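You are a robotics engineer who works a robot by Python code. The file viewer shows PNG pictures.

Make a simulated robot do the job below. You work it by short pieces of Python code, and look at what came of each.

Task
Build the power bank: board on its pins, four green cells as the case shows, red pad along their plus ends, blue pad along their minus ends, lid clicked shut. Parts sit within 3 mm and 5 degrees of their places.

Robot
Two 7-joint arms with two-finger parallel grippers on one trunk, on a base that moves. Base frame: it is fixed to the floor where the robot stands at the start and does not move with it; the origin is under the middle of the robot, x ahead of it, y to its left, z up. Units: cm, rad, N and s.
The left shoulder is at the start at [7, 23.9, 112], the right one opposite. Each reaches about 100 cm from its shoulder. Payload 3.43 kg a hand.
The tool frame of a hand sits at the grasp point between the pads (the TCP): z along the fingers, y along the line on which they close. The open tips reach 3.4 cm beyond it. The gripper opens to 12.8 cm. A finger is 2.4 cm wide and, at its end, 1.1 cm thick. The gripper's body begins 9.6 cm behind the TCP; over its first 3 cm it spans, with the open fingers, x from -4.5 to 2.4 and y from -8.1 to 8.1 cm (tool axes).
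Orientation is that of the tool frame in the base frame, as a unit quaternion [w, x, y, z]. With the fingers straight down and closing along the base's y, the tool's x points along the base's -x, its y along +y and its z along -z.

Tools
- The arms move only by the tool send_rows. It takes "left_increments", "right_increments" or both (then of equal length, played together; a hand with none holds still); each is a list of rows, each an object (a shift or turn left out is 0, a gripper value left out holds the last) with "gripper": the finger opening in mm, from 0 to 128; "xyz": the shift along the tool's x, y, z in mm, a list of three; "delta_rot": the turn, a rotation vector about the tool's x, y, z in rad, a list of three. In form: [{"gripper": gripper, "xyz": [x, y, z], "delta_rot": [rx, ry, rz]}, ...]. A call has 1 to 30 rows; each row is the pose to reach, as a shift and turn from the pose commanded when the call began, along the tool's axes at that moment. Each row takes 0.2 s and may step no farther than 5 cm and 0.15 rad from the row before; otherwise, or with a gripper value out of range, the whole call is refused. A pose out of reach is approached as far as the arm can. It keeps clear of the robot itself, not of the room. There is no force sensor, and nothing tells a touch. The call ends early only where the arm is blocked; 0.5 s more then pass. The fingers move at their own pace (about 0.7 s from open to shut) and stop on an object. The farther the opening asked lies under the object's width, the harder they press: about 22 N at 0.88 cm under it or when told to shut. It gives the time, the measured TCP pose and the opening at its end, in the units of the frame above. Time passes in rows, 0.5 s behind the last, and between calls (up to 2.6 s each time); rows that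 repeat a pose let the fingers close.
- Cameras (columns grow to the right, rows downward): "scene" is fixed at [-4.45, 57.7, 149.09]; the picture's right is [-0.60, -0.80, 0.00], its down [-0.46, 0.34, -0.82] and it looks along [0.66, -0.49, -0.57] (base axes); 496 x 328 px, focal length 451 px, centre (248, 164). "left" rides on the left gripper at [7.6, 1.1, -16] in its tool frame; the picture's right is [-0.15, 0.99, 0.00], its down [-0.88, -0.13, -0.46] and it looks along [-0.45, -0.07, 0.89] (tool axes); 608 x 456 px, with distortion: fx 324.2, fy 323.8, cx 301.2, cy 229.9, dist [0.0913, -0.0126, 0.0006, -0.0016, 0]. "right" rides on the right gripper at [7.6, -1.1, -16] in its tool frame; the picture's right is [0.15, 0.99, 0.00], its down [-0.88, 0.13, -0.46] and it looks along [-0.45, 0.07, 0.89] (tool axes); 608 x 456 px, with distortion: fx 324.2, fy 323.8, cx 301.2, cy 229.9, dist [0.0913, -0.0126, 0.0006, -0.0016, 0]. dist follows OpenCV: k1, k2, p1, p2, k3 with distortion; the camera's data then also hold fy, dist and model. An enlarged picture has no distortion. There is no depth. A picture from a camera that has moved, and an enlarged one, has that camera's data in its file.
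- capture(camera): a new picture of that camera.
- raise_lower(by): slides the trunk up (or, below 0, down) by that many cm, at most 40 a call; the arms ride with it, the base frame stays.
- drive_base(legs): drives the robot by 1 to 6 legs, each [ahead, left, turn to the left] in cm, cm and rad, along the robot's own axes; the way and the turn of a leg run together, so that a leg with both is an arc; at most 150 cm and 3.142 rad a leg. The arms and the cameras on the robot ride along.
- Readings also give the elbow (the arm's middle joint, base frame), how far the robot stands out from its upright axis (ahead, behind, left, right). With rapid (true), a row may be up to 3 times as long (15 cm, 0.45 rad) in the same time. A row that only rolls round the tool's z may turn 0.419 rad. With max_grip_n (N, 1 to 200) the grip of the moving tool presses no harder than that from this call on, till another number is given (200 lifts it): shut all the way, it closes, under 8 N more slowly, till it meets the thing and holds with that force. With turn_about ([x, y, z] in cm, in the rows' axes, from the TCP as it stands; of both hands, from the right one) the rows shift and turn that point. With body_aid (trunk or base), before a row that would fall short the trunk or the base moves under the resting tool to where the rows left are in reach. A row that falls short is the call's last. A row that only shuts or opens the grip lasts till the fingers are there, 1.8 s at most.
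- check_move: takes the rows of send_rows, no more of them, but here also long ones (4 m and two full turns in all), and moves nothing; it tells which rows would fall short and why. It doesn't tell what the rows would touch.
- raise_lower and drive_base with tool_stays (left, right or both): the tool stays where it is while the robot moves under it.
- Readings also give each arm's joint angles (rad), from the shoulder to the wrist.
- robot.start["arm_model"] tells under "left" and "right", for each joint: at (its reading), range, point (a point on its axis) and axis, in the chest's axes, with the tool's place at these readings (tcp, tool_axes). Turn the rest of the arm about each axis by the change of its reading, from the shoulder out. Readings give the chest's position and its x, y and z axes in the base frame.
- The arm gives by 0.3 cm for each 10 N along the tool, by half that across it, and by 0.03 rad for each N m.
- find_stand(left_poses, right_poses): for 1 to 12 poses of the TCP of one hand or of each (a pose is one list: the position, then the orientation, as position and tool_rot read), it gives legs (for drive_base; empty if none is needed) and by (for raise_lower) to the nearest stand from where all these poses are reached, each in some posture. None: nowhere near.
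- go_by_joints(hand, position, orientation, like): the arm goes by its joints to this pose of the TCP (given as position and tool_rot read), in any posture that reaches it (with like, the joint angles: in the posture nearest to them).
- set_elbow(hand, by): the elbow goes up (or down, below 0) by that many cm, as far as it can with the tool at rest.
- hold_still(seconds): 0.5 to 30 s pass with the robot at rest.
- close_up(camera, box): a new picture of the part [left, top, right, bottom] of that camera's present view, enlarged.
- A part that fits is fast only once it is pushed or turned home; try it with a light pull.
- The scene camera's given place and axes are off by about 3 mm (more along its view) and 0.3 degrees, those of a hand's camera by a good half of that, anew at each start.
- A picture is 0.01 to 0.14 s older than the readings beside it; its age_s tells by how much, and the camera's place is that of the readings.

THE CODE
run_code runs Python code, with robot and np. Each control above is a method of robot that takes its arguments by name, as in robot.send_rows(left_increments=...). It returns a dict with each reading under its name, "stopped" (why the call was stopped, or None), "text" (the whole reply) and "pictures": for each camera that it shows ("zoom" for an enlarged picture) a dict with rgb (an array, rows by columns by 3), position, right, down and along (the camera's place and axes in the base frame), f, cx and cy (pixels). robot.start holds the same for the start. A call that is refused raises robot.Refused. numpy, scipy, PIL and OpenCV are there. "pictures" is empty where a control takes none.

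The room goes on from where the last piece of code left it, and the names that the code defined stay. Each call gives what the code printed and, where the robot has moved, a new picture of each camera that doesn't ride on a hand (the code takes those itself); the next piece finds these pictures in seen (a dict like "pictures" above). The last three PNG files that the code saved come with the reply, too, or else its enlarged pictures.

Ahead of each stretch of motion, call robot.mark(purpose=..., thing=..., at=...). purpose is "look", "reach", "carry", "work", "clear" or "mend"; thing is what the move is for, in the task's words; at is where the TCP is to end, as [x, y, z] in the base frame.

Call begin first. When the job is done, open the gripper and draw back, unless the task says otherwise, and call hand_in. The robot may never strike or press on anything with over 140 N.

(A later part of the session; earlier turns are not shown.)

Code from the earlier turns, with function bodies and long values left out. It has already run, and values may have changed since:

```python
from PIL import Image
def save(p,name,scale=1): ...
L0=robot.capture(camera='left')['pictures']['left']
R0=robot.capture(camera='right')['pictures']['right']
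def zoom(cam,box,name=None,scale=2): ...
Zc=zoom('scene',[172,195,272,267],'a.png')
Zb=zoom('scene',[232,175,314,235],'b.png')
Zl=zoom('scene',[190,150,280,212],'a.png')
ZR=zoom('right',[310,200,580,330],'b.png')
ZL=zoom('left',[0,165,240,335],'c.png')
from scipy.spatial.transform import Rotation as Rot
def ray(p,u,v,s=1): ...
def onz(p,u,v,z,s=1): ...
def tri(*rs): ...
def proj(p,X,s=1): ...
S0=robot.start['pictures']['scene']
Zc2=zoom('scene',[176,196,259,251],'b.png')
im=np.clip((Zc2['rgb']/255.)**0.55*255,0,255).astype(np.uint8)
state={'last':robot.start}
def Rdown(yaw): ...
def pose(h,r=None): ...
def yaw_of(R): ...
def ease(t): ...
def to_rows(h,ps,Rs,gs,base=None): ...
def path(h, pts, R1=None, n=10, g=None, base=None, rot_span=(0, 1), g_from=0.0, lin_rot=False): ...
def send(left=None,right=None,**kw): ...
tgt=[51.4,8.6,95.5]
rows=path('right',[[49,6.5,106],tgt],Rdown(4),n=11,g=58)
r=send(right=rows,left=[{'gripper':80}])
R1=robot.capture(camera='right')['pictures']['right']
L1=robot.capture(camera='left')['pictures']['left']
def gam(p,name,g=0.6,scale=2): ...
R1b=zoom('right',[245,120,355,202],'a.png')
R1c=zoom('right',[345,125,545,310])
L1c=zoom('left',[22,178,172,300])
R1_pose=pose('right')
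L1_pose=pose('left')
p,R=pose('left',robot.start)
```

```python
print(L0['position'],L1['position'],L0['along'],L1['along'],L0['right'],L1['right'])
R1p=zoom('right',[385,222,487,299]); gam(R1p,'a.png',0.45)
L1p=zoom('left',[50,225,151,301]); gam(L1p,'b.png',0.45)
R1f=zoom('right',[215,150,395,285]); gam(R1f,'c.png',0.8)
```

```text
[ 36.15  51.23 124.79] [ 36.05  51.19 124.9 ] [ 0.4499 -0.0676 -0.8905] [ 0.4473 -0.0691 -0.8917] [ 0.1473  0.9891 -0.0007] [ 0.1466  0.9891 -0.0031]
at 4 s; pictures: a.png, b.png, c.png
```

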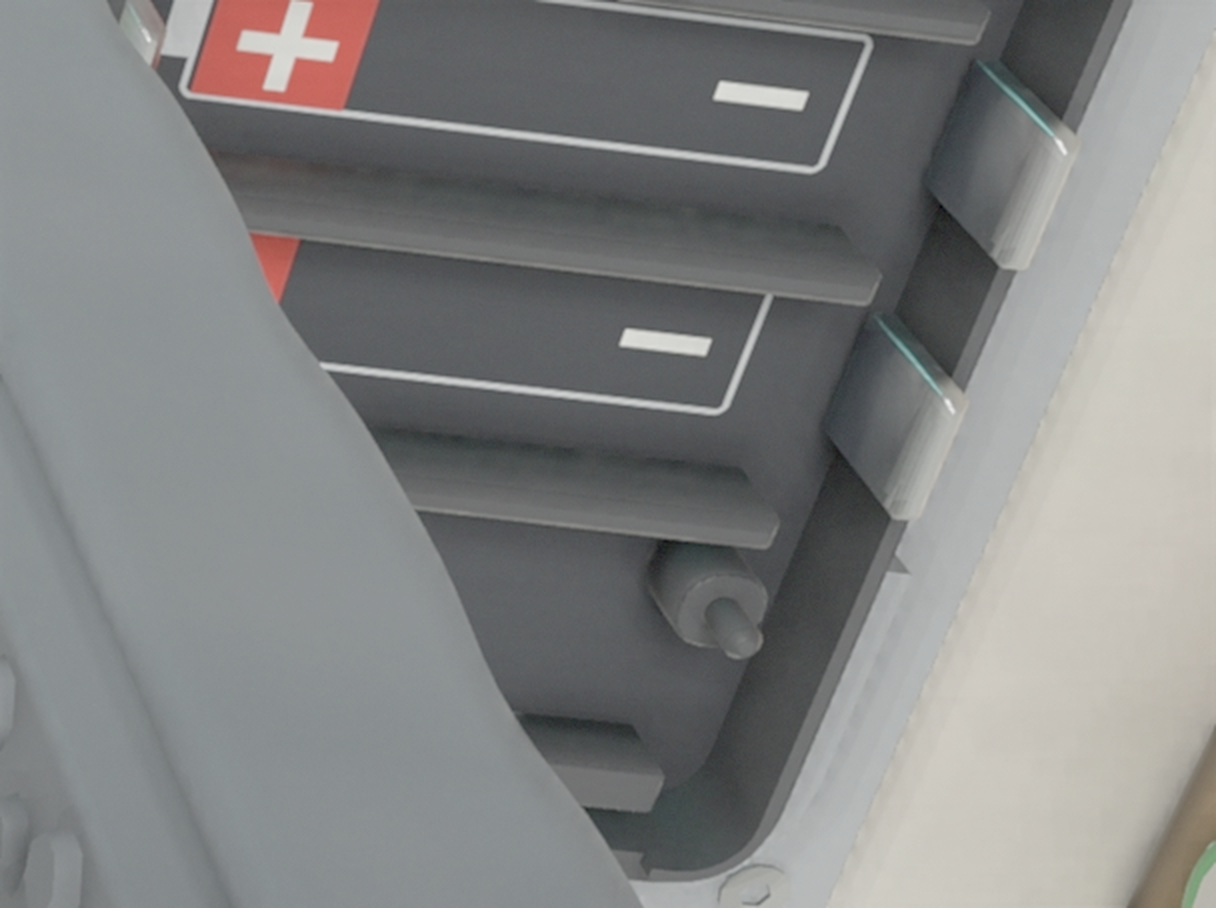

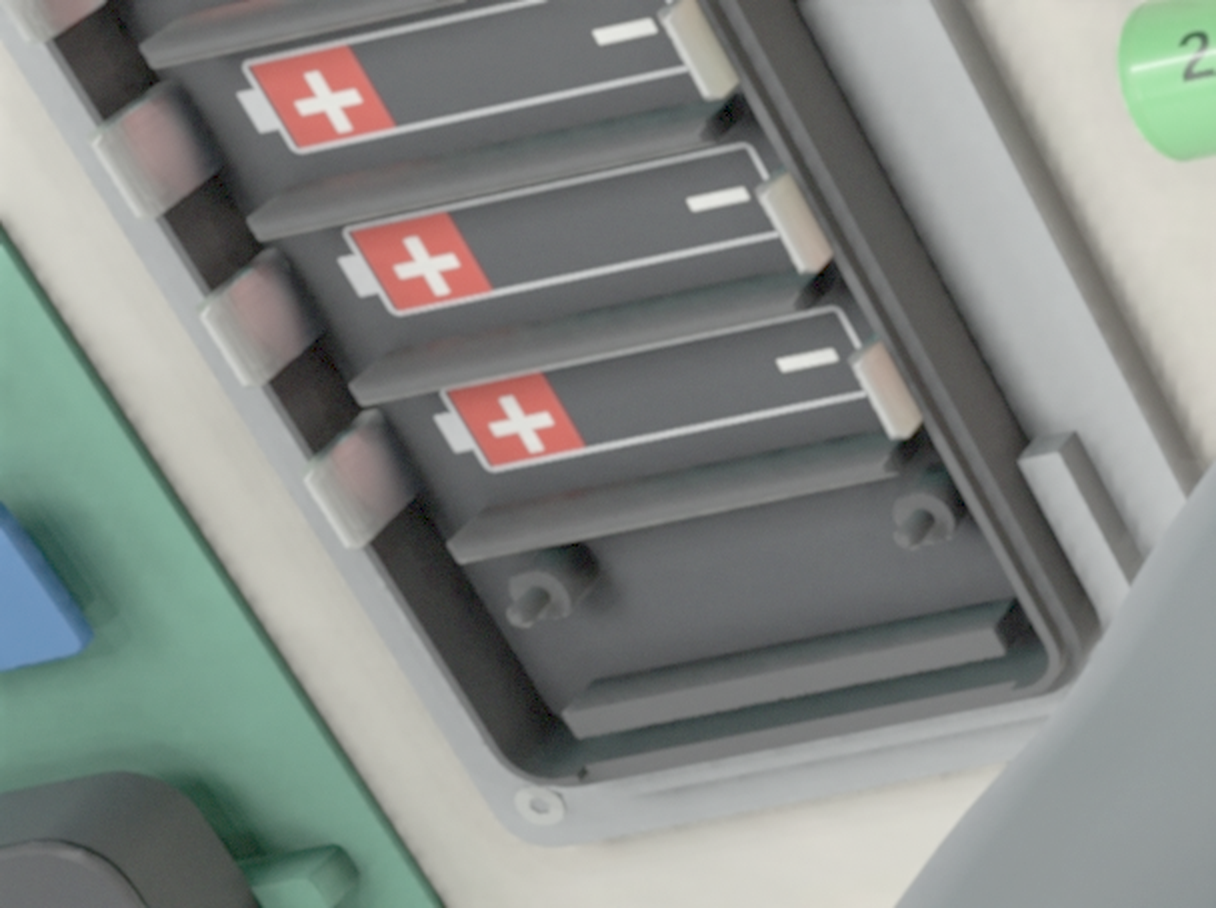

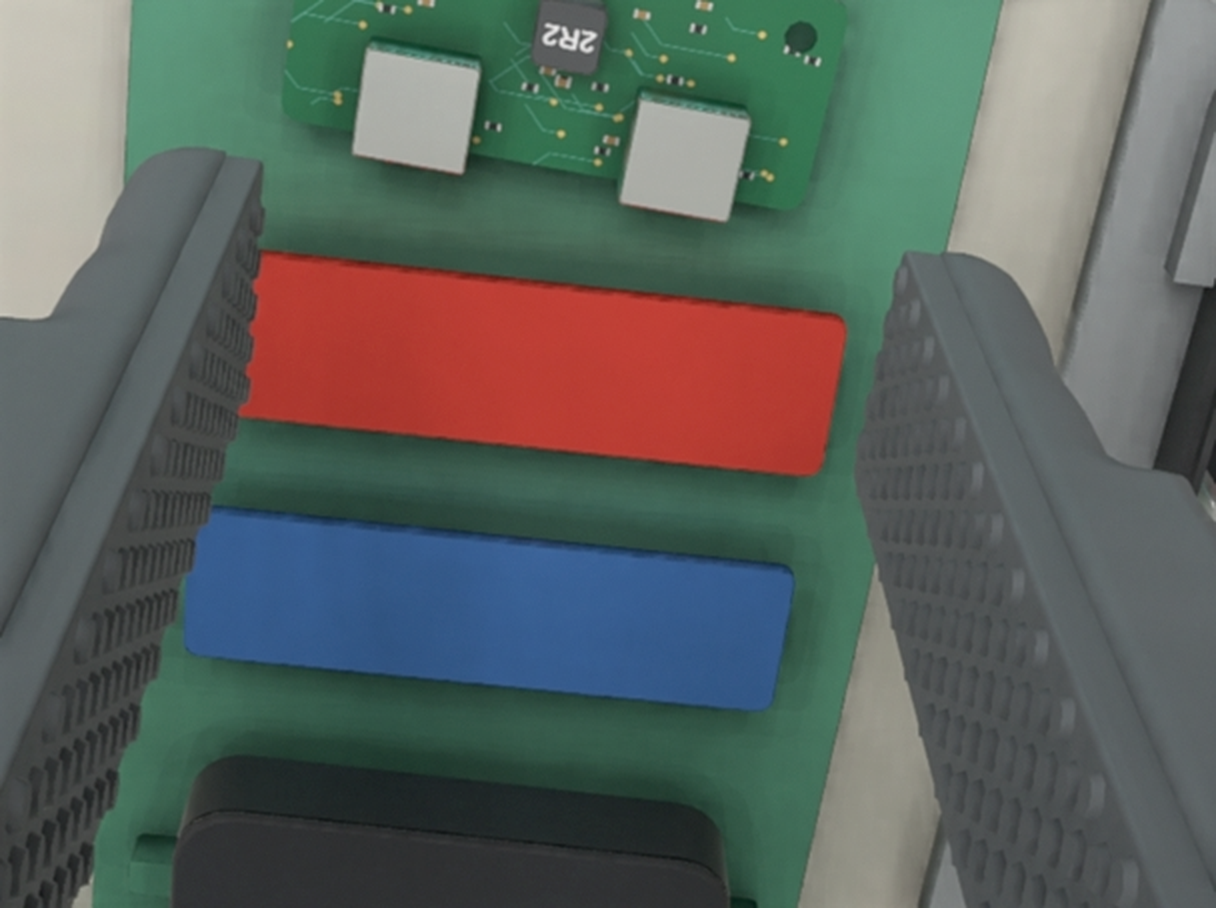

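```python
from scipy import ndimage as ndi
from scipy.optimize import least_squares
np.set_printoptions(precision=3,suppress=True,linewidth=160)
def cent(p,u,v,s=2,rad=30,mode='white'):
    im=p['rgb'].astype(float); x,y=u/s,v/s; r=rad/s
    x0,x1,y0,y1=int(max(x-r,0)),int(x+r+1),int(max(y-r,0)),int(y+r+1)
    w=im[y0:y1,x0:x1]
    a=w.min(2) if mode=='white' else (-w.sum(2) if mode=='dark' else w[...,0])
    cy,cx=int(y)-y0,int(x)-x0
    hi=a[max(cy-1,0):cy+2,max(cx-1,0):cx+2].max(); lo=np.median(a)
    m=a>(hi+lo)/2; lab,_=ndi.label(m); k=lab[max(cy-1,0):cy+2,max(cx-1,0):cx+2].max()
    if k==0: return u,v
    mm=ndi.binary_dilation(lab==k); wt=np.clip((a-lo)/(hi-lo)*2-0.5,0,1)*mm
    c=ndi.center_of_mass(wt); U,V=(c[1]+x0+.5)*s,(c[0]+y0+.5)*s
    if np.hypot(U-u,V-v)>5: print('far',u,v,U,V); return u,v
    return U,V
OBS=[]   # (station, picture, name, u, v, scale, sigma)
def add(st,p,s,d,auto=None,rad=30,sig=1.5):
    for k,(u,v) in d.items():
        if auto: u,v=cent(p,u,v,s,rad,auto)
        OBS.append((st,p,k,u,v,s,0.7 if auto else sig))
add('S',Zc2,3,dict(p1=(1177,714),p2=(1054,613),p3=(934,514),p4=(818,419),m1=(927,870),m2=(804,764),m3=(686,662),m4=(570,563)),'white',45)
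add('S',Zc2,3,dict(sFL=(121,441),sFR=(727,122),postL=(406,467),postR=(741,285),tipL=(404,438),tipR=(741,257),ribFL=(318,392),ribFR=(699,198),ribFLb=(304,382),ribFRb=(683,182)))
add('S',Zc,2,dict(sNL=(514,573),sNR=(832,377),sFR=(446,71),sFL=(137,235)))
add('S',Zb,2,dict(hL=(491,501),hR=(682,400),r2=(584,416),uLnl=(477,446),uLnr=(530,417),uLfr=(490,383),uLfl=(436,411),uRnl=(602,381),uRnr=(653,352),uRfr=(612,319),uRfl=(560,347)),sig=2)
add('R1',R1b,2,dict(hL=(980,391),hR=(302,261),r2=(600,393),uLnl=(897,520),uLnr=(715,488),uLfr=(681,661),uLfl=(861,692),uRnl=(453,441),uRnr=(269,407),uRfr=(243,581),uRfl=(426,613)),sig=2)
add('R1',R1c,2,dict(p1=(516,263),p2=(478,382),p3=(442,493),m1=(726,288),m2=(681,406),m3=(638,515),m4=(599,618)),'white',32)
add('R1',R1c,2,dict(sNR=(395,107),sNL=(923,180),sFL=(635,846),nub1=(1098,360),min2=(1003,547),nub3=(919,711),min4=(841,863)))
add('R1',R1p,2,dict(postL=(722,610),tipL=(741,638),ribFL=(664,779),ribFLb=(650,812)),sig=2)
add('L1',L1c,2,dict(p1=(386,305),p2=(450,412),p3=(513,513),p4=(572,611),m1=(574,261),m2=(634,370),m3=(692,473),m4=(748,574)),'white',32)
add('L1',L1c,2,dict(sNR=(189,217),sNL=(661,109)))
add('L1',L1p,2,dict(sFR=(540,805),postR=(540,597),tipR=(523,612),postL=(923,519),tipL=(908,535),ribFL=(993,622),ribFLb=(1007,653),ribFR=(562,711),ribFRb=(578,739)),sig=2)
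add('R0',ZR,2,dict(sNL=(823,331),sFR=(443,664),hL=(377,348),hR=(222,331),r2=(291,356),nub1=(926,420)))
add('L0',ZL,2,dict(sNL=(507,146),sNR=(170,223),hL=(7,317)))
add('L0',ZL,2,dict(p1=(313,286),p2=(358,361),p3=(402,434),p4=(445,504),m1=(447,255),m2=(490,331),m3=(532,405)),'white',22)
FLAT=[['p1','p2','p3','p4','m1','m2','m3','m4'],['sNL','sNR','sFL','sFR'],['postL','postR'],['tipL','tipR'],['hL','hR'],['uLnl','uLnr','uLfr','uLfl','uRnl','uRnr','uRfr','uRfl'],['ribFL','ribFR','ribFLb','ribFRb']]
COR={}
def cam_axes(p): return np.array([p['right'],p['down'],p['along']]).T
def corrected(p,c):
    A=cam_axes(p); U,_,Vt=np.linalg.svd(A); A=U@Vt
    A2=A@Rot.from_rotvec(c[3:]).as_matrix(); q=dict(p)
    q['position']=np.array(p['position'])+A@c[:3]; q['right'],q['down'],q['along']=A2.T
    return q
def BA(verbose=True):
    global PT,COR,MOUNT
    sts=sorted({o[0] for o in OBS}); names=sorted({o[2] for o in OBS if len({q[0] for q in OBS if q[2]==o[2]})>1})
    obs=[o for o in OBS if o[2] in names]
    X0=np.array([tri(*[ray(o[1],o[3],o[4],o[5]) for o in obs if o[2]==k])[0] for k in names])
    ns=len(sts); groups={}
    for o in obs: groups.setdefault(id(o[1]),[]).append(o)
    def unpack(x):
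        M={'S':x[:6],'L':x[6:12],'R':x[12:18]}; D=x[18:18+6*ns].reshape(ns,6)
        return M,D,{s:M[s[0]]+D[i] for i,s in enumerate(sts)},x[18+6*ns:].reshape(-1,3)
    def f(x,raw=False):
        M,D,C,X=unpack(x); res=[]; info=[]
        for g in groups.values():
            q=corrected(g[0][1],C[g[0][0]]); uv=proj(q,X[[names.index(o[2]) for o in g]],g[0][5])
            e=uv-np.array([o[3:5] for o in g]); res.append((e/np.array([[o[6]] for o in g])).ravel()); info+=[(o[0],o[2],a) for o,a in zip(g,e)]
        if raw: return info
        res.append(M['S']/np.array([.3,.3,.45,.005,.005,.005]))
        for k in 'LR': res.append(M[k]/np.array([.16,.16,.2,.003,.003,.003]))
        for i,s in enumerate(sts): res.append(D[i]/(np.array([.06]*3+[.002]*3)*(0.01 if s=='S' else 1)))
        for F in FLAT:
            z=X[[names.index(k) for k in F if k in names],2]
            if len(z): res.append((z-z.mean())/0.01)
        return np.concatenate(res)
    s=least_squares(f,np.concatenate([np.zeros(18+6*ns),X0.ravel()]),loss='soft_l1',f_scale=2,x_scale='jac')
    MOUNT,D,COR,X=unpack(s.x); PT=dict(zip(names,X))
    if verbose:
        for k in MOUNT: print('mount',k,MOUNT[k][:3],np.degrees(MOUNT[k][3:]))
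        for i,k in enumerate(sts): print(k,D[i][:3],np.degrees(D[i][3:]))
        info=f(s.x,True); print('rms',np.sqrt(np.mean([a@a for _,_,a in info])))
        for st,k,a in info:
            if np.hypot(*a)>3: print('  big',st,k,a)
BA()
for k in PT: print(k,PT[k])
print('holes',np.linalg.norm(PT['hL']-PT['hR']),'posts',np.linalg.norm(PT['postL']-PT['postR']))
def nominal(h):
    s=1 if h=='left' else -1
    return dict(position=np.array([7.6,1.1*s,-16]),right=np.array([-0.147*s,0.9891,0]),down=np.array([-0.8812,-0.131*s,-0.4542]),along=np.array([-0.4494,-0.0668*s,0.8909]))
def in_tool(p,h):
    q=dict(p); q.update(nominal(h)); return q
print('tips predicted',proj(in_tool(R1f,'right'),[[1.2,-2.875,3.4],[1.2,2.875,3.4],[-1.2,2.875,3.4],[-1.2,-2.875,3.4]],2))
print(proj(in_tool(ZR,'right'),[[1.2,6.385,3.4],[-1.2,6.385,3.4]],2))
```

```text
mount S [ 0.036 -0.31   0.119] [ 0.154  0.036 -0.229]
mount L [0.001 0.058 0.031] [-0.053 -0.037 -0.01 ]
mount R [ 0.076 -0.107  0.032] [-0.066  0.036  0.042]
L0 [-0.001 -0.    -0.004] [-0.008 -0.026 -0.019]
L1 [0.001 0.008 0.007] [-0.015  0.01   0.015]
R0 [-0.011  0.025 -0.021] [-0.119 -0.008  0.073]
R1 [ 0.022 -0.041  0.024] [ 0.082  0.024 -0.052]
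S [ 0. -0.  0.] [ 0.  0. -0.]
rms 1.448846168823599
  big S ribFL [0.358 3.296]
  big S uLnl [3.306 0.111]
  big L1 postL [ 2.092 -2.214]
  big L1 ribFL [0.102 8.045]
  big L1 ribFRb [-2.342 -2.289]
hL [49.52  10.898 85.891]
hR [49.635  5.998 85.891]
m1 [49.582 22.259 85.615]
m2 [51.759 22.423 85.614]
m3 [53.934 22.592 85.614]
m4 [56.12  22.763 85.611]
nub1 [49.218 28.342 86.568]
p1 [49.931 18.6   85.615]
p2 [52.115 18.768 85.613]
p3 [54.292 18.936 85.613]
p4 [56.481 19.11  85.615]
postL [58.009 23.772 86.288]
postR [58.399 18.875 86.287]
r2 [49.997  8.215 86.329]
ribFL [59.643 23.976 86.303]
ribFLb [59.974 23.999 86.298]
ribFR [60.012 18.424 86.298]
ribFRb [60.404 18.424 86.296]
sFL [61.191 25.809 85.428]
sFR [61.89  16.815 85.43 ]
sNL [47.189 24.749 85.426]
sNR [47.891 15.765 85.428]
tipL [58.007 23.764 86.688]
tipR [58.386 18.874 86.688]
uLfl [51.71  10.529 86.441]
uLfr [51.754  9.191 86.442]
uLnl [50.417 10.474 86.44 ]
uLnr [50.463  9.151 86.441]
uRfl [51.792  7.323 86.44 ]
uRfr [51.833  5.992 86.442]
uRnl [50.521  7.275 86.439]
uRnr [50.557  5.965 86.441]
holes 4.901442778695811 posts 4.913225778176599
tips predicted [[287.224 165.292]
 [902.396 253.028]
 [850.395 482.607]
 [265.694 403.528]]
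[[439.233 126.429]
 [390.388 284.194]]
at 4 s; pictures: none, as the robot has not moved
```

```python
L1f=zoom('left',[190,140,410,260]); gam(L1f,'a.png',0.7)
def crop(p,box,name,k=8,g=0.7):
    im=np.clip((p['rgb']/255.)**g*255,0,255).astype(np.uint8)
    Image.fromarray(im).crop(box).resize(((box[2]-box[0])*k,(box[3]-box[1])*k),Image.BICUBIC).save(name)
crop(R0,(160,150,440,250),'b.png',5)
crop(L0,(160,150,440,250),'c.png',5)
```

```text
at 4 s; pictures: a.png, b.png, c.png
```

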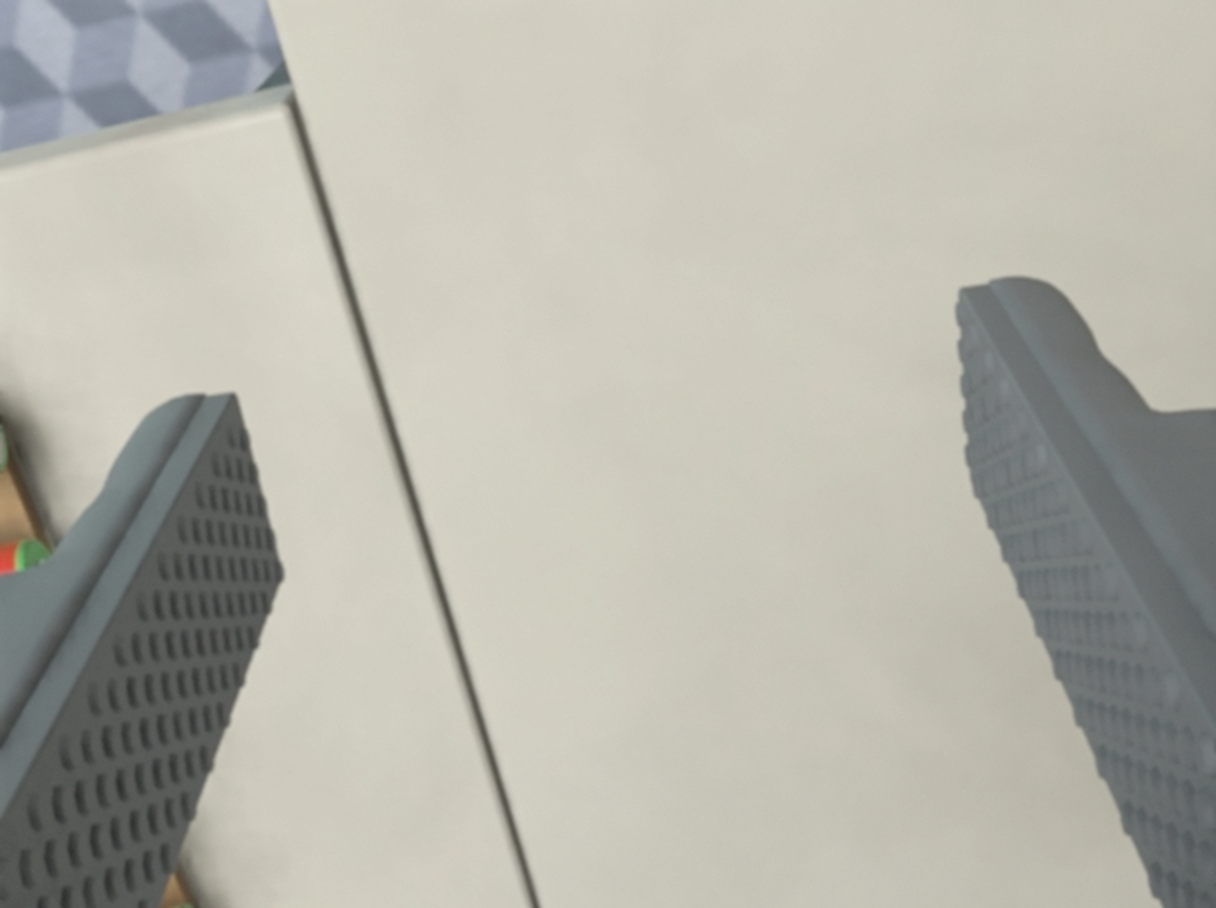

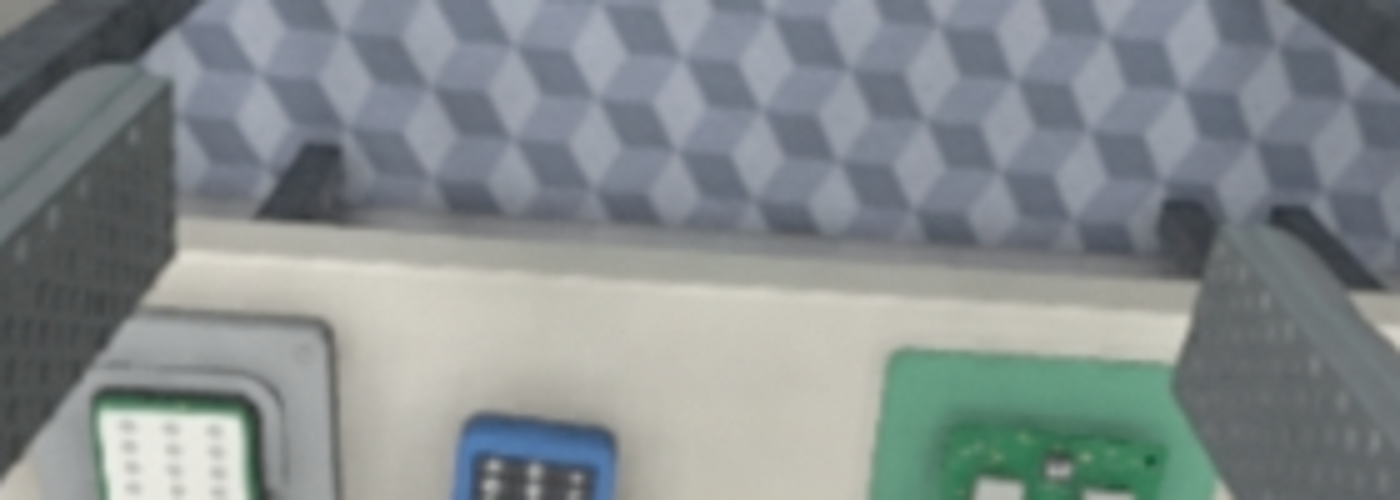

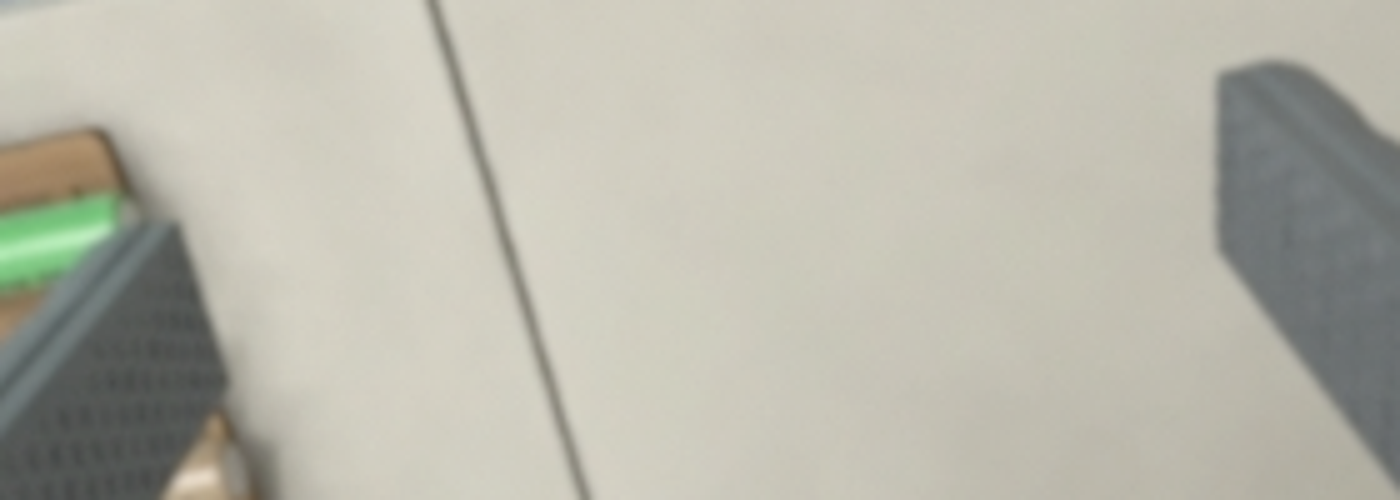

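```python
TIP=[('right',R1f,2,5.75,1,-1,263,163),('right',R1f,2,5.75,1,1,903,253),('right',R1f,2,5.75,-1,1,857,475),
('right',ZR,2,12.8,1,1,443,127),('right',ZR,2,12.8,-1,1,397,278),
('right',R0,5,12.8,1,-1,172+800,80+750),('right',R0,5,12.8,-1,-1,176+800,255+750),
('left',L1f,2,8.0,1,-1,235,393),('left',L1f,2,8.0,-1,-1,283,575),('left',L1f,2,8.0,1,1,961,288),('left',L1f,2,8.0,-1,1,969,468),
('left',ZL,2,12.8,1,-1,970,158),('left',ZL,2,12.8,-1,-1,1025,328),
('left',L0,5,12.8,1,1,1217+800,73+750),('left',L0,5,12.8,-1,1,1218+800,250+750)]
def tipres(M,dl,w):
    out=[]
    for h,p,s,op,sx,sy,u,v in TIP:
        q=corrected(in_tool(p,h),M[h[0].upper()])
        out.append(proj(q,[sx*w,sy*(op/2+dl),3.4],s)[0]-[u,v])
    return np.array(out)
def ff(x):
    M={'L':x[:6],'R':x[6:12]}
    return np.concatenate([tipres(M,x[12],x[13]).ravel()/2,x[:6]/([.16]*3+[.003]*3),x[6:12]/([.16]*3+[.003]*3)])
s=least_squares(ff,np.r_[np.zeros(12),0.05,1.2]); print(s.x); print(tipres({'L':s.x[:6],'R':s.x[6:12]},*s.x[12:]).T)
S1f=zoom('scene',[240,160,323,215]); gam(S1f,'a.png',0.8)
S1l=zoom('scene',[20,215,130,288]); gam(S1l,'b.png',0.8)
```

```text
[ 0.069  0.127 -0.078 -0.001  0.001  0.002  0.09   0.038  0.099 -0.    -0.     0.002  0.111  1.142]
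[[ 0.129  1.871 -1.491  0.006 -0.55   1.132 -1.302  0.669 -0.992 -1.502  2.723  0.594 -0.667  0.009 -0.805]
 [ 1.259  1.185 -1.135 -0.11  -0.138 -0.951 -0.588  0.243 -2.675  0.41   9.228 -0.458 -0.095 -1.905 -5.164]]
at 4 s; pictures: a.png, b.png
```

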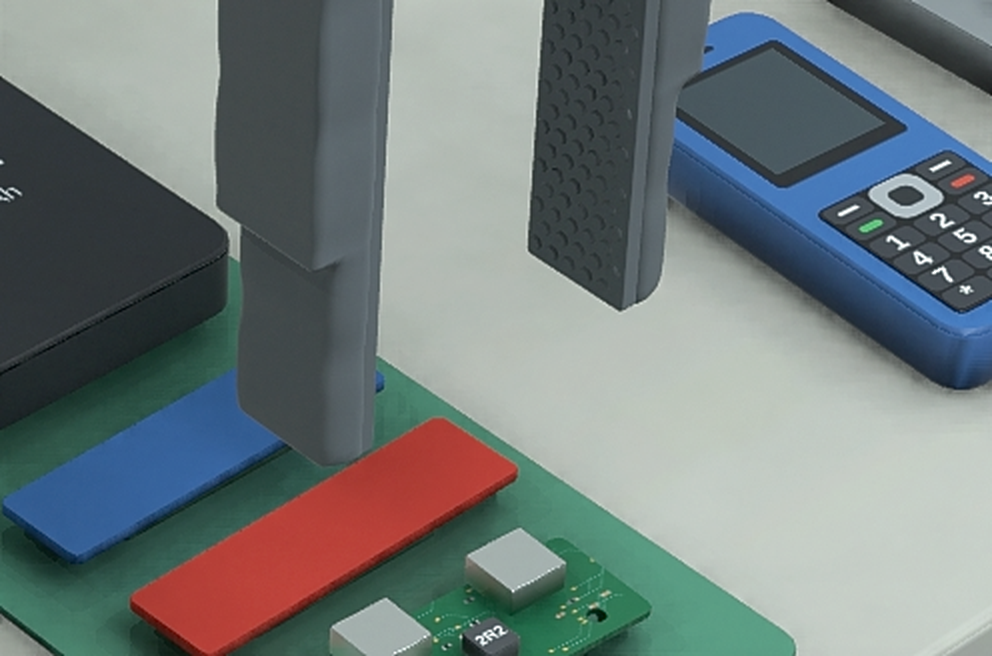

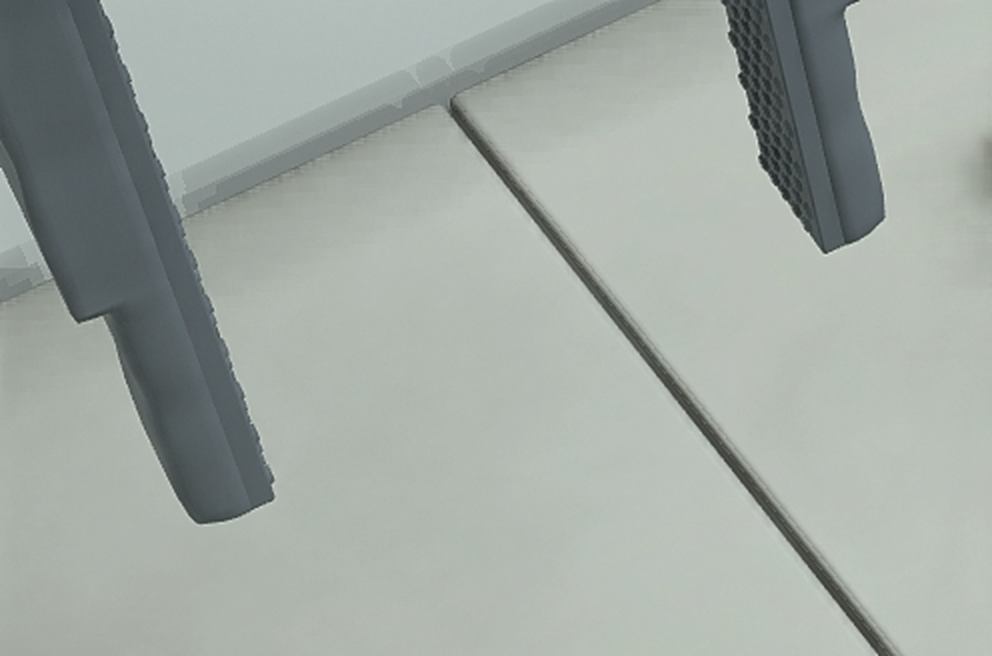

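```python
del TIP[10]
XT=[('R1',R1,'right',5.75,1,-1,'S',S1f,2,622,311),('R1',R1,'right',5.75,-1,-1,'S',S1f,2,528,251),
    ('L1',L1,'left',8.0,1,-1,'S',S1l,2,826,254),('L1',L1,'left',8.0,1,1,'S',S1l,2,274,498)]
def ortho(A): U,_,Vt=np.linalg.svd(A); return U@Vt
def tool_from_cam(p,h,mount=None):
    # tool pose from a camera pose; with mount, p is the true camera pose
    n=nominal(h)
    if mount is not None: n=corrected(n,mount)
    Rm=ortho(cam_axes(p))@ortho(cam_axes(n)).T
    return np.array(p['position'])-Rm@n['position'],Rot.from_matrix(Rm)
def BA(verbose=True):
    global PT,COR,MOUNT,DL,FW
    sts=sorted({o[0] for o in OBS}); names=sorted({o[2] for o in OBS if len({q[0] for q in OBS if q[2]==o[2]})>1})
    obs=[o for o in OBS if o[2] in names]
    X0=np.array([tri(*[ray(o[1],o[3],o[4],o[5]) for o in obs if o[2]==k])[0] for k in names])
    ns=len(sts); groups={}
    for o in obs: groups.setdefault(id(o[1]),[]).append(o)
    def unpack(x):
        M={'S':x[:6],'L':x[6:12],'R':x[12:18]}; D=x[20:20+6*ns].reshape(ns,6)
        return M,D,{s:M[s[0]]+D[i] for i,s in enumerate(sts)},x[20+6*ns:].reshape(-1,3)
    def f(x,raw=False):
        M,D,C,X=unpack(x); res=[]; info=[]; dl,w=x[18],x[19]
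        for g in groups.values():
            q=corrected(g[0][1],C[g[0][0]]); uv=proj(q,X[[names.index(o[2]) for o in g]],g[0][5])
            e=uv-np.array([o[3:5] for o in g]); res.append((e/np.array([[o[6]] for o in g])).ravel()); info+=[(o[0],o[2],a) for o,a in zip(g,e)]
        tr=tipres(M,dl,w); res.append(tr.ravel()/1.5); info+=[('tip',i,a) for i,a in enumerate(tr)]
        for st,p,h,op,sx,sy,st2,p2,s2,u,v in XT:
            t,R=tool_from_cam(corrected(p,C[st]),h,M[st[0]])
            e=proj(corrected(p2,C[st2]),t+R.apply([sx*w,sy*(op/2+dl),3.4]),s2)[0]-[u,v]; res.append(e/1.5); info.append(('xt',st,e))
        if raw: return info
        res.append(M['S']/np.array([.3,.3,.45,.005,.005,.005]))
        for k in 'LR': res.append(M[k]/np.array([.16,.16,.2,.003,.003,.003]))
        for i,s in enumerate(sts): res.append(D[i]/(np.array([.06]*3+[.002]*3)*(0.01 if s=='S' else 1)))
        for F in FLAT:
            z=X[[names.index(k) for k in F if k in names],2]
            if len(z): res.append((z-z.mean())/0.01)
        return np.concatenate(res)
    s=least_squares(f,np.concatenate([np.zeros(18),[.1,1.15],np.zeros(6*ns),X0.ravel()]),loss='soft_l1',f_scale=2,x_scale='jac')
    MOUNT,D,COR,X=unpack(s.x); PT=dict(zip(names,X)); DL,FW=s.x[18:20]
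    if verbose:
        for k in MOUNT: print('mount',k,MOUNT[k][:3],np.degrees(MOUNT[k][3:]))
        for i,k in enumerate(sts): print(k,D[i][:3],np.degrees(D[i][3:]))
        info=f(s.x,True); print('rms',np.sqrt(np.mean([a@a for _,_,a in info])),DL,FW)
        for st,k,a in info:
            if np.hypot(*a)>3 or st=='xt': print('  big',st,k,a)
BA()
for k in PT: print(k,PT[k])
t,R=tool_from_cam(corrected(R1,COR['R1']),'right',MOUNT['R']); print('tool R1',t,yaw_of(R),R.as_matrix()[:,2])
t,R=tool_from_cam(R1,'right'); print('tool R1 raw',t,yaw_of(R),R.as_matrix()[:,2])
t,R=tool_from_cam(R0,'right'); print('tool R0 raw',t,yaw_of(R),R.as_matrix()[:,2])
```

```text
mount S [-0.04  -0.345 -0.019] [ 0.173  0.01  -0.239]
mount L [ 0.077  0.099 -0.075] [-0.089  0.023 -0.024]
mount R [ 0.077 -0.014  0.079] [-0.144  0.017  0.126]
L0 [0.009 0.011 0.004] [-0.031  0.001 -0.023]
L1 [-0.001  0.021  0.025] [-0.036  0.04   0.012]
R0 [-0.008  0.01  -0.029] [-0.07   0.017  0.04 ]
R1 [ 0.019 -0.056  0.006] [ 0.075  0.047 -0.106]
S [-0. -0. -0.] [ 0.  0. -0.]
rms 1.4580622596072508 0.11435172862002577 1.1541931879097973
  big S ribFL [0.348 3.133]
  big S uLnl [3.694 0.134]
  big L1 postL [ 2.203 -2.323]
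  big L1 ribFL [0.182 7.864]
  big L1 ribFRb [-2.353 -2.451]
  big xt R1 [-1.986 -0.077]
  big xt R1 [-0.05  -0.351]
  big xt L1 [-0.388 -0.88 ]
  big xt L1 [0.253 0.72 ]
hL [49.648 10.933 85.882]
hR [49.759  6.026 85.882]
m1 [49.714 22.314 85.599]
m2 [51.896 22.479 85.598]
m3 [54.078 22.649 85.598]
m4 [56.269 22.821 85.595]
nub1 [49.341 28.36  86.61 ]
p1 [50.064 18.648 85.599]
p2 [52.254 18.817 85.597]
p3 [54.436 18.985 85.598]
p4 [56.634 19.159 85.599]
postL [58.163 23.833 86.275]
postR [58.556 18.924 86.274]
r2 [50.12   8.244 86.328]
ribFL [59.801 24.037 86.289]
ribFLb [60.134 24.061 86.285]
ribFR [60.174 18.473 86.285]
ribFRb [60.568 18.473 86.282]
sFL [61.353 25.876 85.411]
sFR [62.06  16.859 85.412]
sNL [47.317 24.806 85.409]
sNR [48.019 15.808 85.41 ]
tipL [58.161 23.825 86.676]
tipR [58.543 18.924 86.676]
uLfl [51.837 10.56  86.44 ]
uLfr [51.88   9.221 86.441]
uLnl [50.541 10.505 86.438]
uLnr [50.587  9.182 86.44 ]
uRfl [51.917  7.351 86.439]
uRfr [51.957  6.019 86.44 ]
uRnl [50.644  7.303 86.438]
uRnr [50.68   5.992 86.44 ]
tool R1 [51.317  8.462 95.556] 3.9428100447906362 [ 0.001  0.007 -1.   ]
tool R1 raw [51.39   8.444 95.597] 3.82619730481428 [ 0.002  0.007 -1.   ]
tool R0 raw [ 35.931  -4.35  111.56 ] -0.018748536704584103 [ 0. -0. -1.]
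at 4 s; pictures: none, as the robot has not moved
```

```python
CY=4.4; CR=Rot.from_euler('z',CY,degrees=True)
CO=np.mean([PT[k] for k in ('sNL','sNR','sFL','sFR')],0); CO[2]=0
def toC(X): return CR.inv().apply(np.array(X)-CO)
def frC(X): return CR.apply(np.array(X,float))+CO
print(CO)
for k in PT:
    if k[0] in 'pmstr' and k!='r2': print(k,toC(PT[k]))
def cp(st,p): return corrected(p,COR[st])
def vert(q,s,bot,top,z0):
    B=onz(q,*bot,z0,s); return toC(B),toC(tri(ray(q,*top,s),(B,np.array([0,0,1.])))[0])
q=cp('S',Zc2)
print('right wall',vert(q,3,(883,320),(885,257),85.6))
print('right wall',vert(q,3,(1122,483),(1126,428),85.6))
print('contact',vert(q,3,(1323,668),(1325,590),85.6))
print('rib',vert(q,3,(828,337),(830,290),85.6))
q1=cp('R1',R1p); q2=cp('L1',L1p)
print('L contact3 R1p',vert(q1,2,(925,187),(1003,262),85.6), vert(q1,2,(826,430),(897,513),85.6))
def T2(*a):
    X,e=tri(*[ray(*b) for b in a]); return toC(X),e
print('contact m4 near top',T2((q,484,562,3),(q1,958,398,2),(q2,860,357,2)))
print('contact m4 far top',T2((q,424,512,3),(q1,905,517,2),(q2,897,437,2)))
print('contact p4 near top',T2((q,950,295,3),(q2,310,482,2)))
print('contact p4 far top',T2((q,893,254,3),(q2,352,545,2)))
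print('notch L top',T2((q,281,346,3),(q1,645,872,2),(q2,1015,689,2)))
print('notch R top',T2((q,660,146,3),(q2,583,779,2)))
```

```text
[54.688 20.837  0.   ]
m1 [-4.846  1.854 85.599]
m2 [-2.657  1.851 85.598]
m3 [-0.469  1.853 85.598]
m4 [ 1.729  1.857 85.595]
p1 [-4.778 -1.828 85.599]
p2 [-2.581 -1.828 85.597]
p3 [-0.393 -1.827 85.598]
p4 [ 1.812 -1.823 85.599]
postL [ 3.695  2.72  86.275]
postR [ 3.71  -2.204 86.274]
ribFL [ 5.344  2.798 86.289]
ribFLb [ 5.678  2.796 86.285]
ribFR [ 5.289 -2.778 86.285]
ribFRb [ 5.681 -2.808 86.282]
sFL [ 7.033  4.512 85.411]
sFR [ 7.046 -4.532 85.412]
sNL [-7.044  4.523 85.409]
sNR [-7.034 -4.503 85.41 ]
tipL [ 3.692  2.712 86.676]
tipR [ 3.697 -2.204 86.676]
right wall (array([ 2.703, -3.545, 85.6  ]), array([ 2.688, -3.564, 86.587]))
right wall (array([-1.392, -3.857, 85.6  ]), array([-1.409, -3.878, 86.455]))
contact (array([-5.28 , -3.587, 85.6  ]), array([-5.285, -3.593, 86.799]))
rib (array([ 2.891, -2.852, 85.6  ]), array([ 2.877, -2.87 , 86.336]))
L contact3 R1p (array([ 0.13 ,  3.377, 85.6  ]), array([ 0.112,  3.39 , 86.814])) (array([ 2.345,  3.388, 85.6  ]), array([ 2.332,  3.399, 86.82 ]))
contact m4 near top (array([ 1.213,  3.424, 86.909]), array([0.033, 0.012, 0.025]))
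contact m4 far top (array([ 2.287,  3.414, 86.935]), array([0.024, 0.008, 0.021]))
contact p4 near top (array([ 1.444, -3.589, 86.783]), array([0.006, 0.006]))
contact p4 far top (array([ 2.228, -3.357, 87.024]), array([0.018, 0.018]))
notch L top (array([ 6.094,  2.804, 86.524]), array([0.03 , 0.018, 0.042]))
notch R top (array([ 6.174, -2.869, 86.476]), array([0.009, 0.009]))
at 4 s; pictures: none, as the robot has not moved
```

```python
cmdR={'left':Rdown(0),'right':Rdown(0)*(pose('right',robot.start)[1].inv()*Rdown(4))}
def cap(h): return robot.capture(camera=h)['pictures'][h]
def est(h): return tool_from_cam(cap(h),h)
def show(tag,t,R): print(tag,t,'yaw %.2f'%yaw_of(R),'z axis',np.round(R.as_matrix()[:,2]*1000,1)[:2])
def bez(C,t):
    c=np.array(C,float)
    while len(c)>1: c=c[:-1]*(1-t)+c[1:]*t
    return c[0]
class Plan:
    # poses in the base frame from an estimate of the true pose; turned into rows
    def __init__(s,h,start=None):
        s.h=h; s.p0,s.R0=start or est(h); s.p,s.R=s.p0.copy(),s.R0; s.L=[]
    def to(s,pts,R1=None,n=6,g=None,span=(0,1),g_at=0.,rv=None,prof=ease,rprof=ease):
        if np.ndim(pts)==1: pts=[pts]
        C=[s.p]+[np.array(p,float) for p in pts]
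        if rv is None: rv=np.zeros(3) if R1 is None else (R1*s.R.inv()).as_rotvec()
        for i in range(1,n+1):
            u=rprof(np.clip((i/n-span[0])/(span[1]-span[0]),0,1))
            s.L.append((bez(C,prof(i/n)),Rot.from_rotvec(np.array(rv)*u)*s.R,g if i/n>=g_at else None))
        s.p,s.R=s.L[-1][:2]; return s
    def grip(s,g,n=1):
        s.L+=[(s.p,s.R,g)]*n; return s
    def rows(s):
        Rc=cmdR[s.h]; out=[]
        for p,R,g in s.L:
            row={'xyz':(Rc.inv().apply(p-s.p0)*10).tolist(),'delta_rot':Rc.inv().apply((R*s.R0.inv()).as_rotvec()).tolist()}
            if g is not None: row['gripper']=float(g)
            out.append(row)
        return out
    def steps(s):
        P=np.array([s.p0]+[a[0] for a in s.L]); Rs=[s.R0]+[a[1] for a in s.L]
        return len(s.L),np.linalg.norm(np.diff(P,axis=0),axis=1).max(),max((a.inv()*b).magnitude() for a,b in zip(Rs,Rs[1:]))
def run(*plans,**kw):
    r=send(**{p.h:p.rows() for p in plans},**kw)
    for p in plans:
        cmdR[p.h]=(p.R*p.R0.inv())*cmdR[p.h]
        show(' aim',p.p,p.R); show(' cam',*est(p.h))
    if r['stopped']: print(r['text'])
    return r
def pnp(h,items,verbose=True):
    # items: (picture, scale, world point, u, v); camera pose fitted with a weak prior
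    c0=MOUNT[h[0].upper()]
    def f(c):
        e=[(proj(corrected(p,c),X,s)[0]-[u,v])/1.0 for p,s,X,u,v in items]
        return np.r_[np.ravel(e),(c-c0)/np.array([.08]*3+[.002]*3)]
    s=least_squares(f,c0,loss='soft_l1',f_scale=2)
    if verbose: print('pnp d',(s.x-c0)[:3],np.degrees((s.x-c0)[3:]),'res',np.round(s.fun[:-6],1))
    return s.x,tool_from_cam(corrected(items[0][0],s.x),h,c0)
st=tool_from_cam(corrected(R1,COR['R1']),'right',MOUNT['R'])
tgt=[51.20,8.27,89.52]
pl=Plan('right',st).to([[51.2,8.27,92],tgt],Rdown(1.5),n=7)
robot.mark(purpose='reach',thing='board',at=tgt)
run(pl)
R2b=zoom('right',[236,140,366,237],'a.png')
S2=zoom('scene',[240,180,323,235],'b.png')
```

```text
t 5.3 stopped None
right [51.18  8.37 89.58] yaw 1.83 z axis [    2.1    -4.  -1000. ] open 5.75
 aim [51.2   8.27 89.52] yaw 1.50 z axis [-0. -0.]
 cam [51.222  8.399 89.593] yaw 1.76 z axis [ 1.2 -4.7]
at 5 s; pictures: scene, a.png, b.png
```

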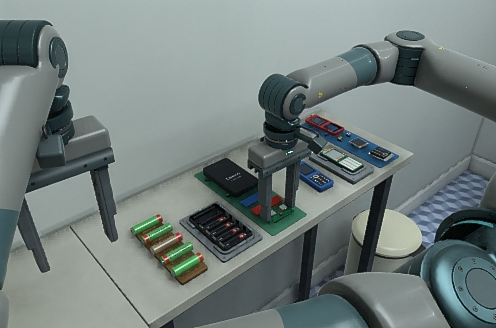

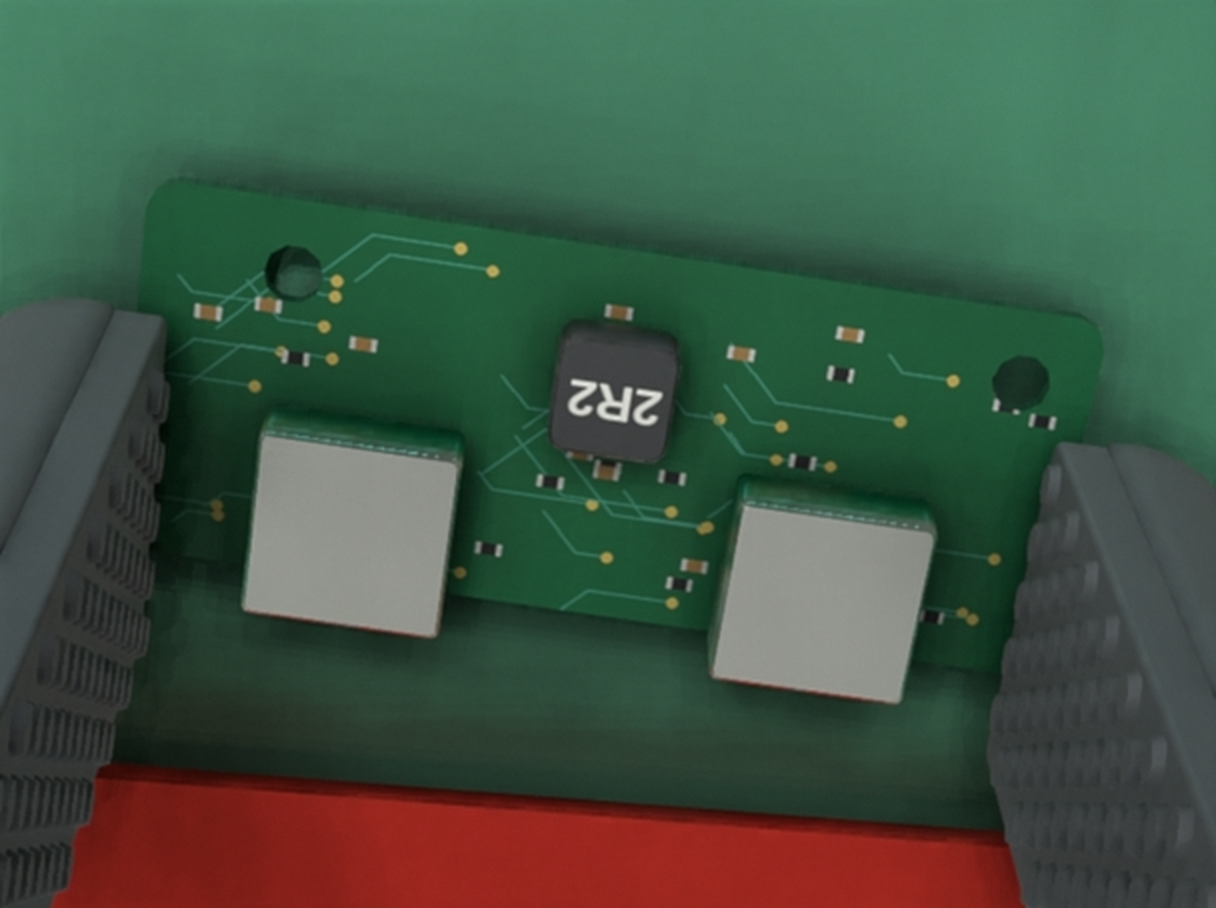

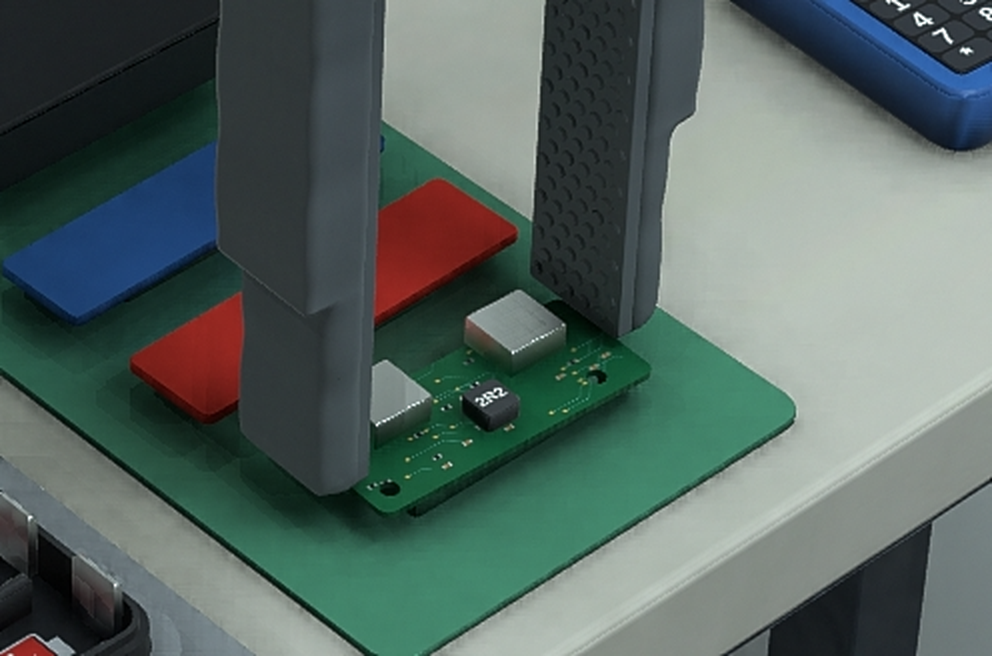

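```python
bd=dict(hL=(1021,383),hR=(294,273),r2=(615,402),uLnl=(936,531),uLnr=(740,500),uLfr=(710,676),uLfl=(901,703),uRnl=(461,461),uRnr=(262,432),uRfr=(243,609),uRfl=(438,638))
c,(t,R)=pnp('right',[(R2b,2,PT[k],*v) for k,v in bd.items()]); show('tool',t,R)
print(tri(ray(corrected(R2b,c),167,318,2),ray(cp('S',S2),617,337,2)))
print('pred',t+R.apply([FW,-(2.875+DL),3.4]))
```

```text
pnp d [-0.08  -0.049  0.019] [ 0.041 -0.03  -0.075] res [ 0.1  1.7 -0.2  0.9 -0.6  2.5  0.5 -4.   0.6  0.2 -0.7  0.2  1.  -0.6 -0.9 -0.6  0.3 -0.1 -0.4  0.3  0.1 -1.9]
tool [51.192  8.302 89.549] yaw 1.82 z axis [ 0.7 -5.9]
(array([50.107,  5.265, 86.188]), array([0.002, 0.002]))
pred [50.135  5.258 86.166]
at 5 s; pictures: none, as the robot has not moved
```

```python
pl=Plan('right',(t,R)).to(t+[0,0,-0.04],n=1,g=39).grip(39,2)
robot.mark(purpose='reach',thing='board',at=(t+[0,0,-0.04]).tolist())
r=run(pl)
R3b=zoom('right',[236,140,366,237],'a.png')
if 4.2<r['right_opening']<4.8:
    tgt=[59.85,21.29,91.5]
    pl=Plan('right',(t+[0,0,-0.03],R)).to([[51.2,8.3,96.5],[59.85,21.29,97.5],tgt],Rdown(4.5),n=14)
    print(pl.steps())
    robot.mark(purpose='carry',thing='board',at=tgt)
    run(pl)
    R4b=zoom('right',[216,110,386,237]); gam(R4b,'b.png',0.6)
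    S4=zoom('scene',[176,180,259,235]); gam(S4,'c.png',0.6)
```

```text
t 6.3 stopped None
right [51.19  8.32 89.56] yaw 1.72 z axis [    0.1    -8.  -1000. ] open 4.47
 aim [51.192  8.302 89.509] yaw 1.82 z axis [ 0.7 -5.9]
 cam [51.229  8.355 89.586] yaw 1.77 z axis [ 0.4 -5.5]
(14, np.float64(2.496023165083798), 0.005022309680544054)
t 9.6 stopped None
right [59.69 21.19 91.63] yaw 4.24 z axis [    1.9     4.1 -1000. ] open 4.47
 aim [59.85 21.29 91.5 ] yaw 4.50 z axis [-0.  0.]
 cam [60.01  21.276 91.403] yaw 4.22 z axis [0.7 4.4]
at 10 s; pictures: scene, a.png, b.png, c.png
```

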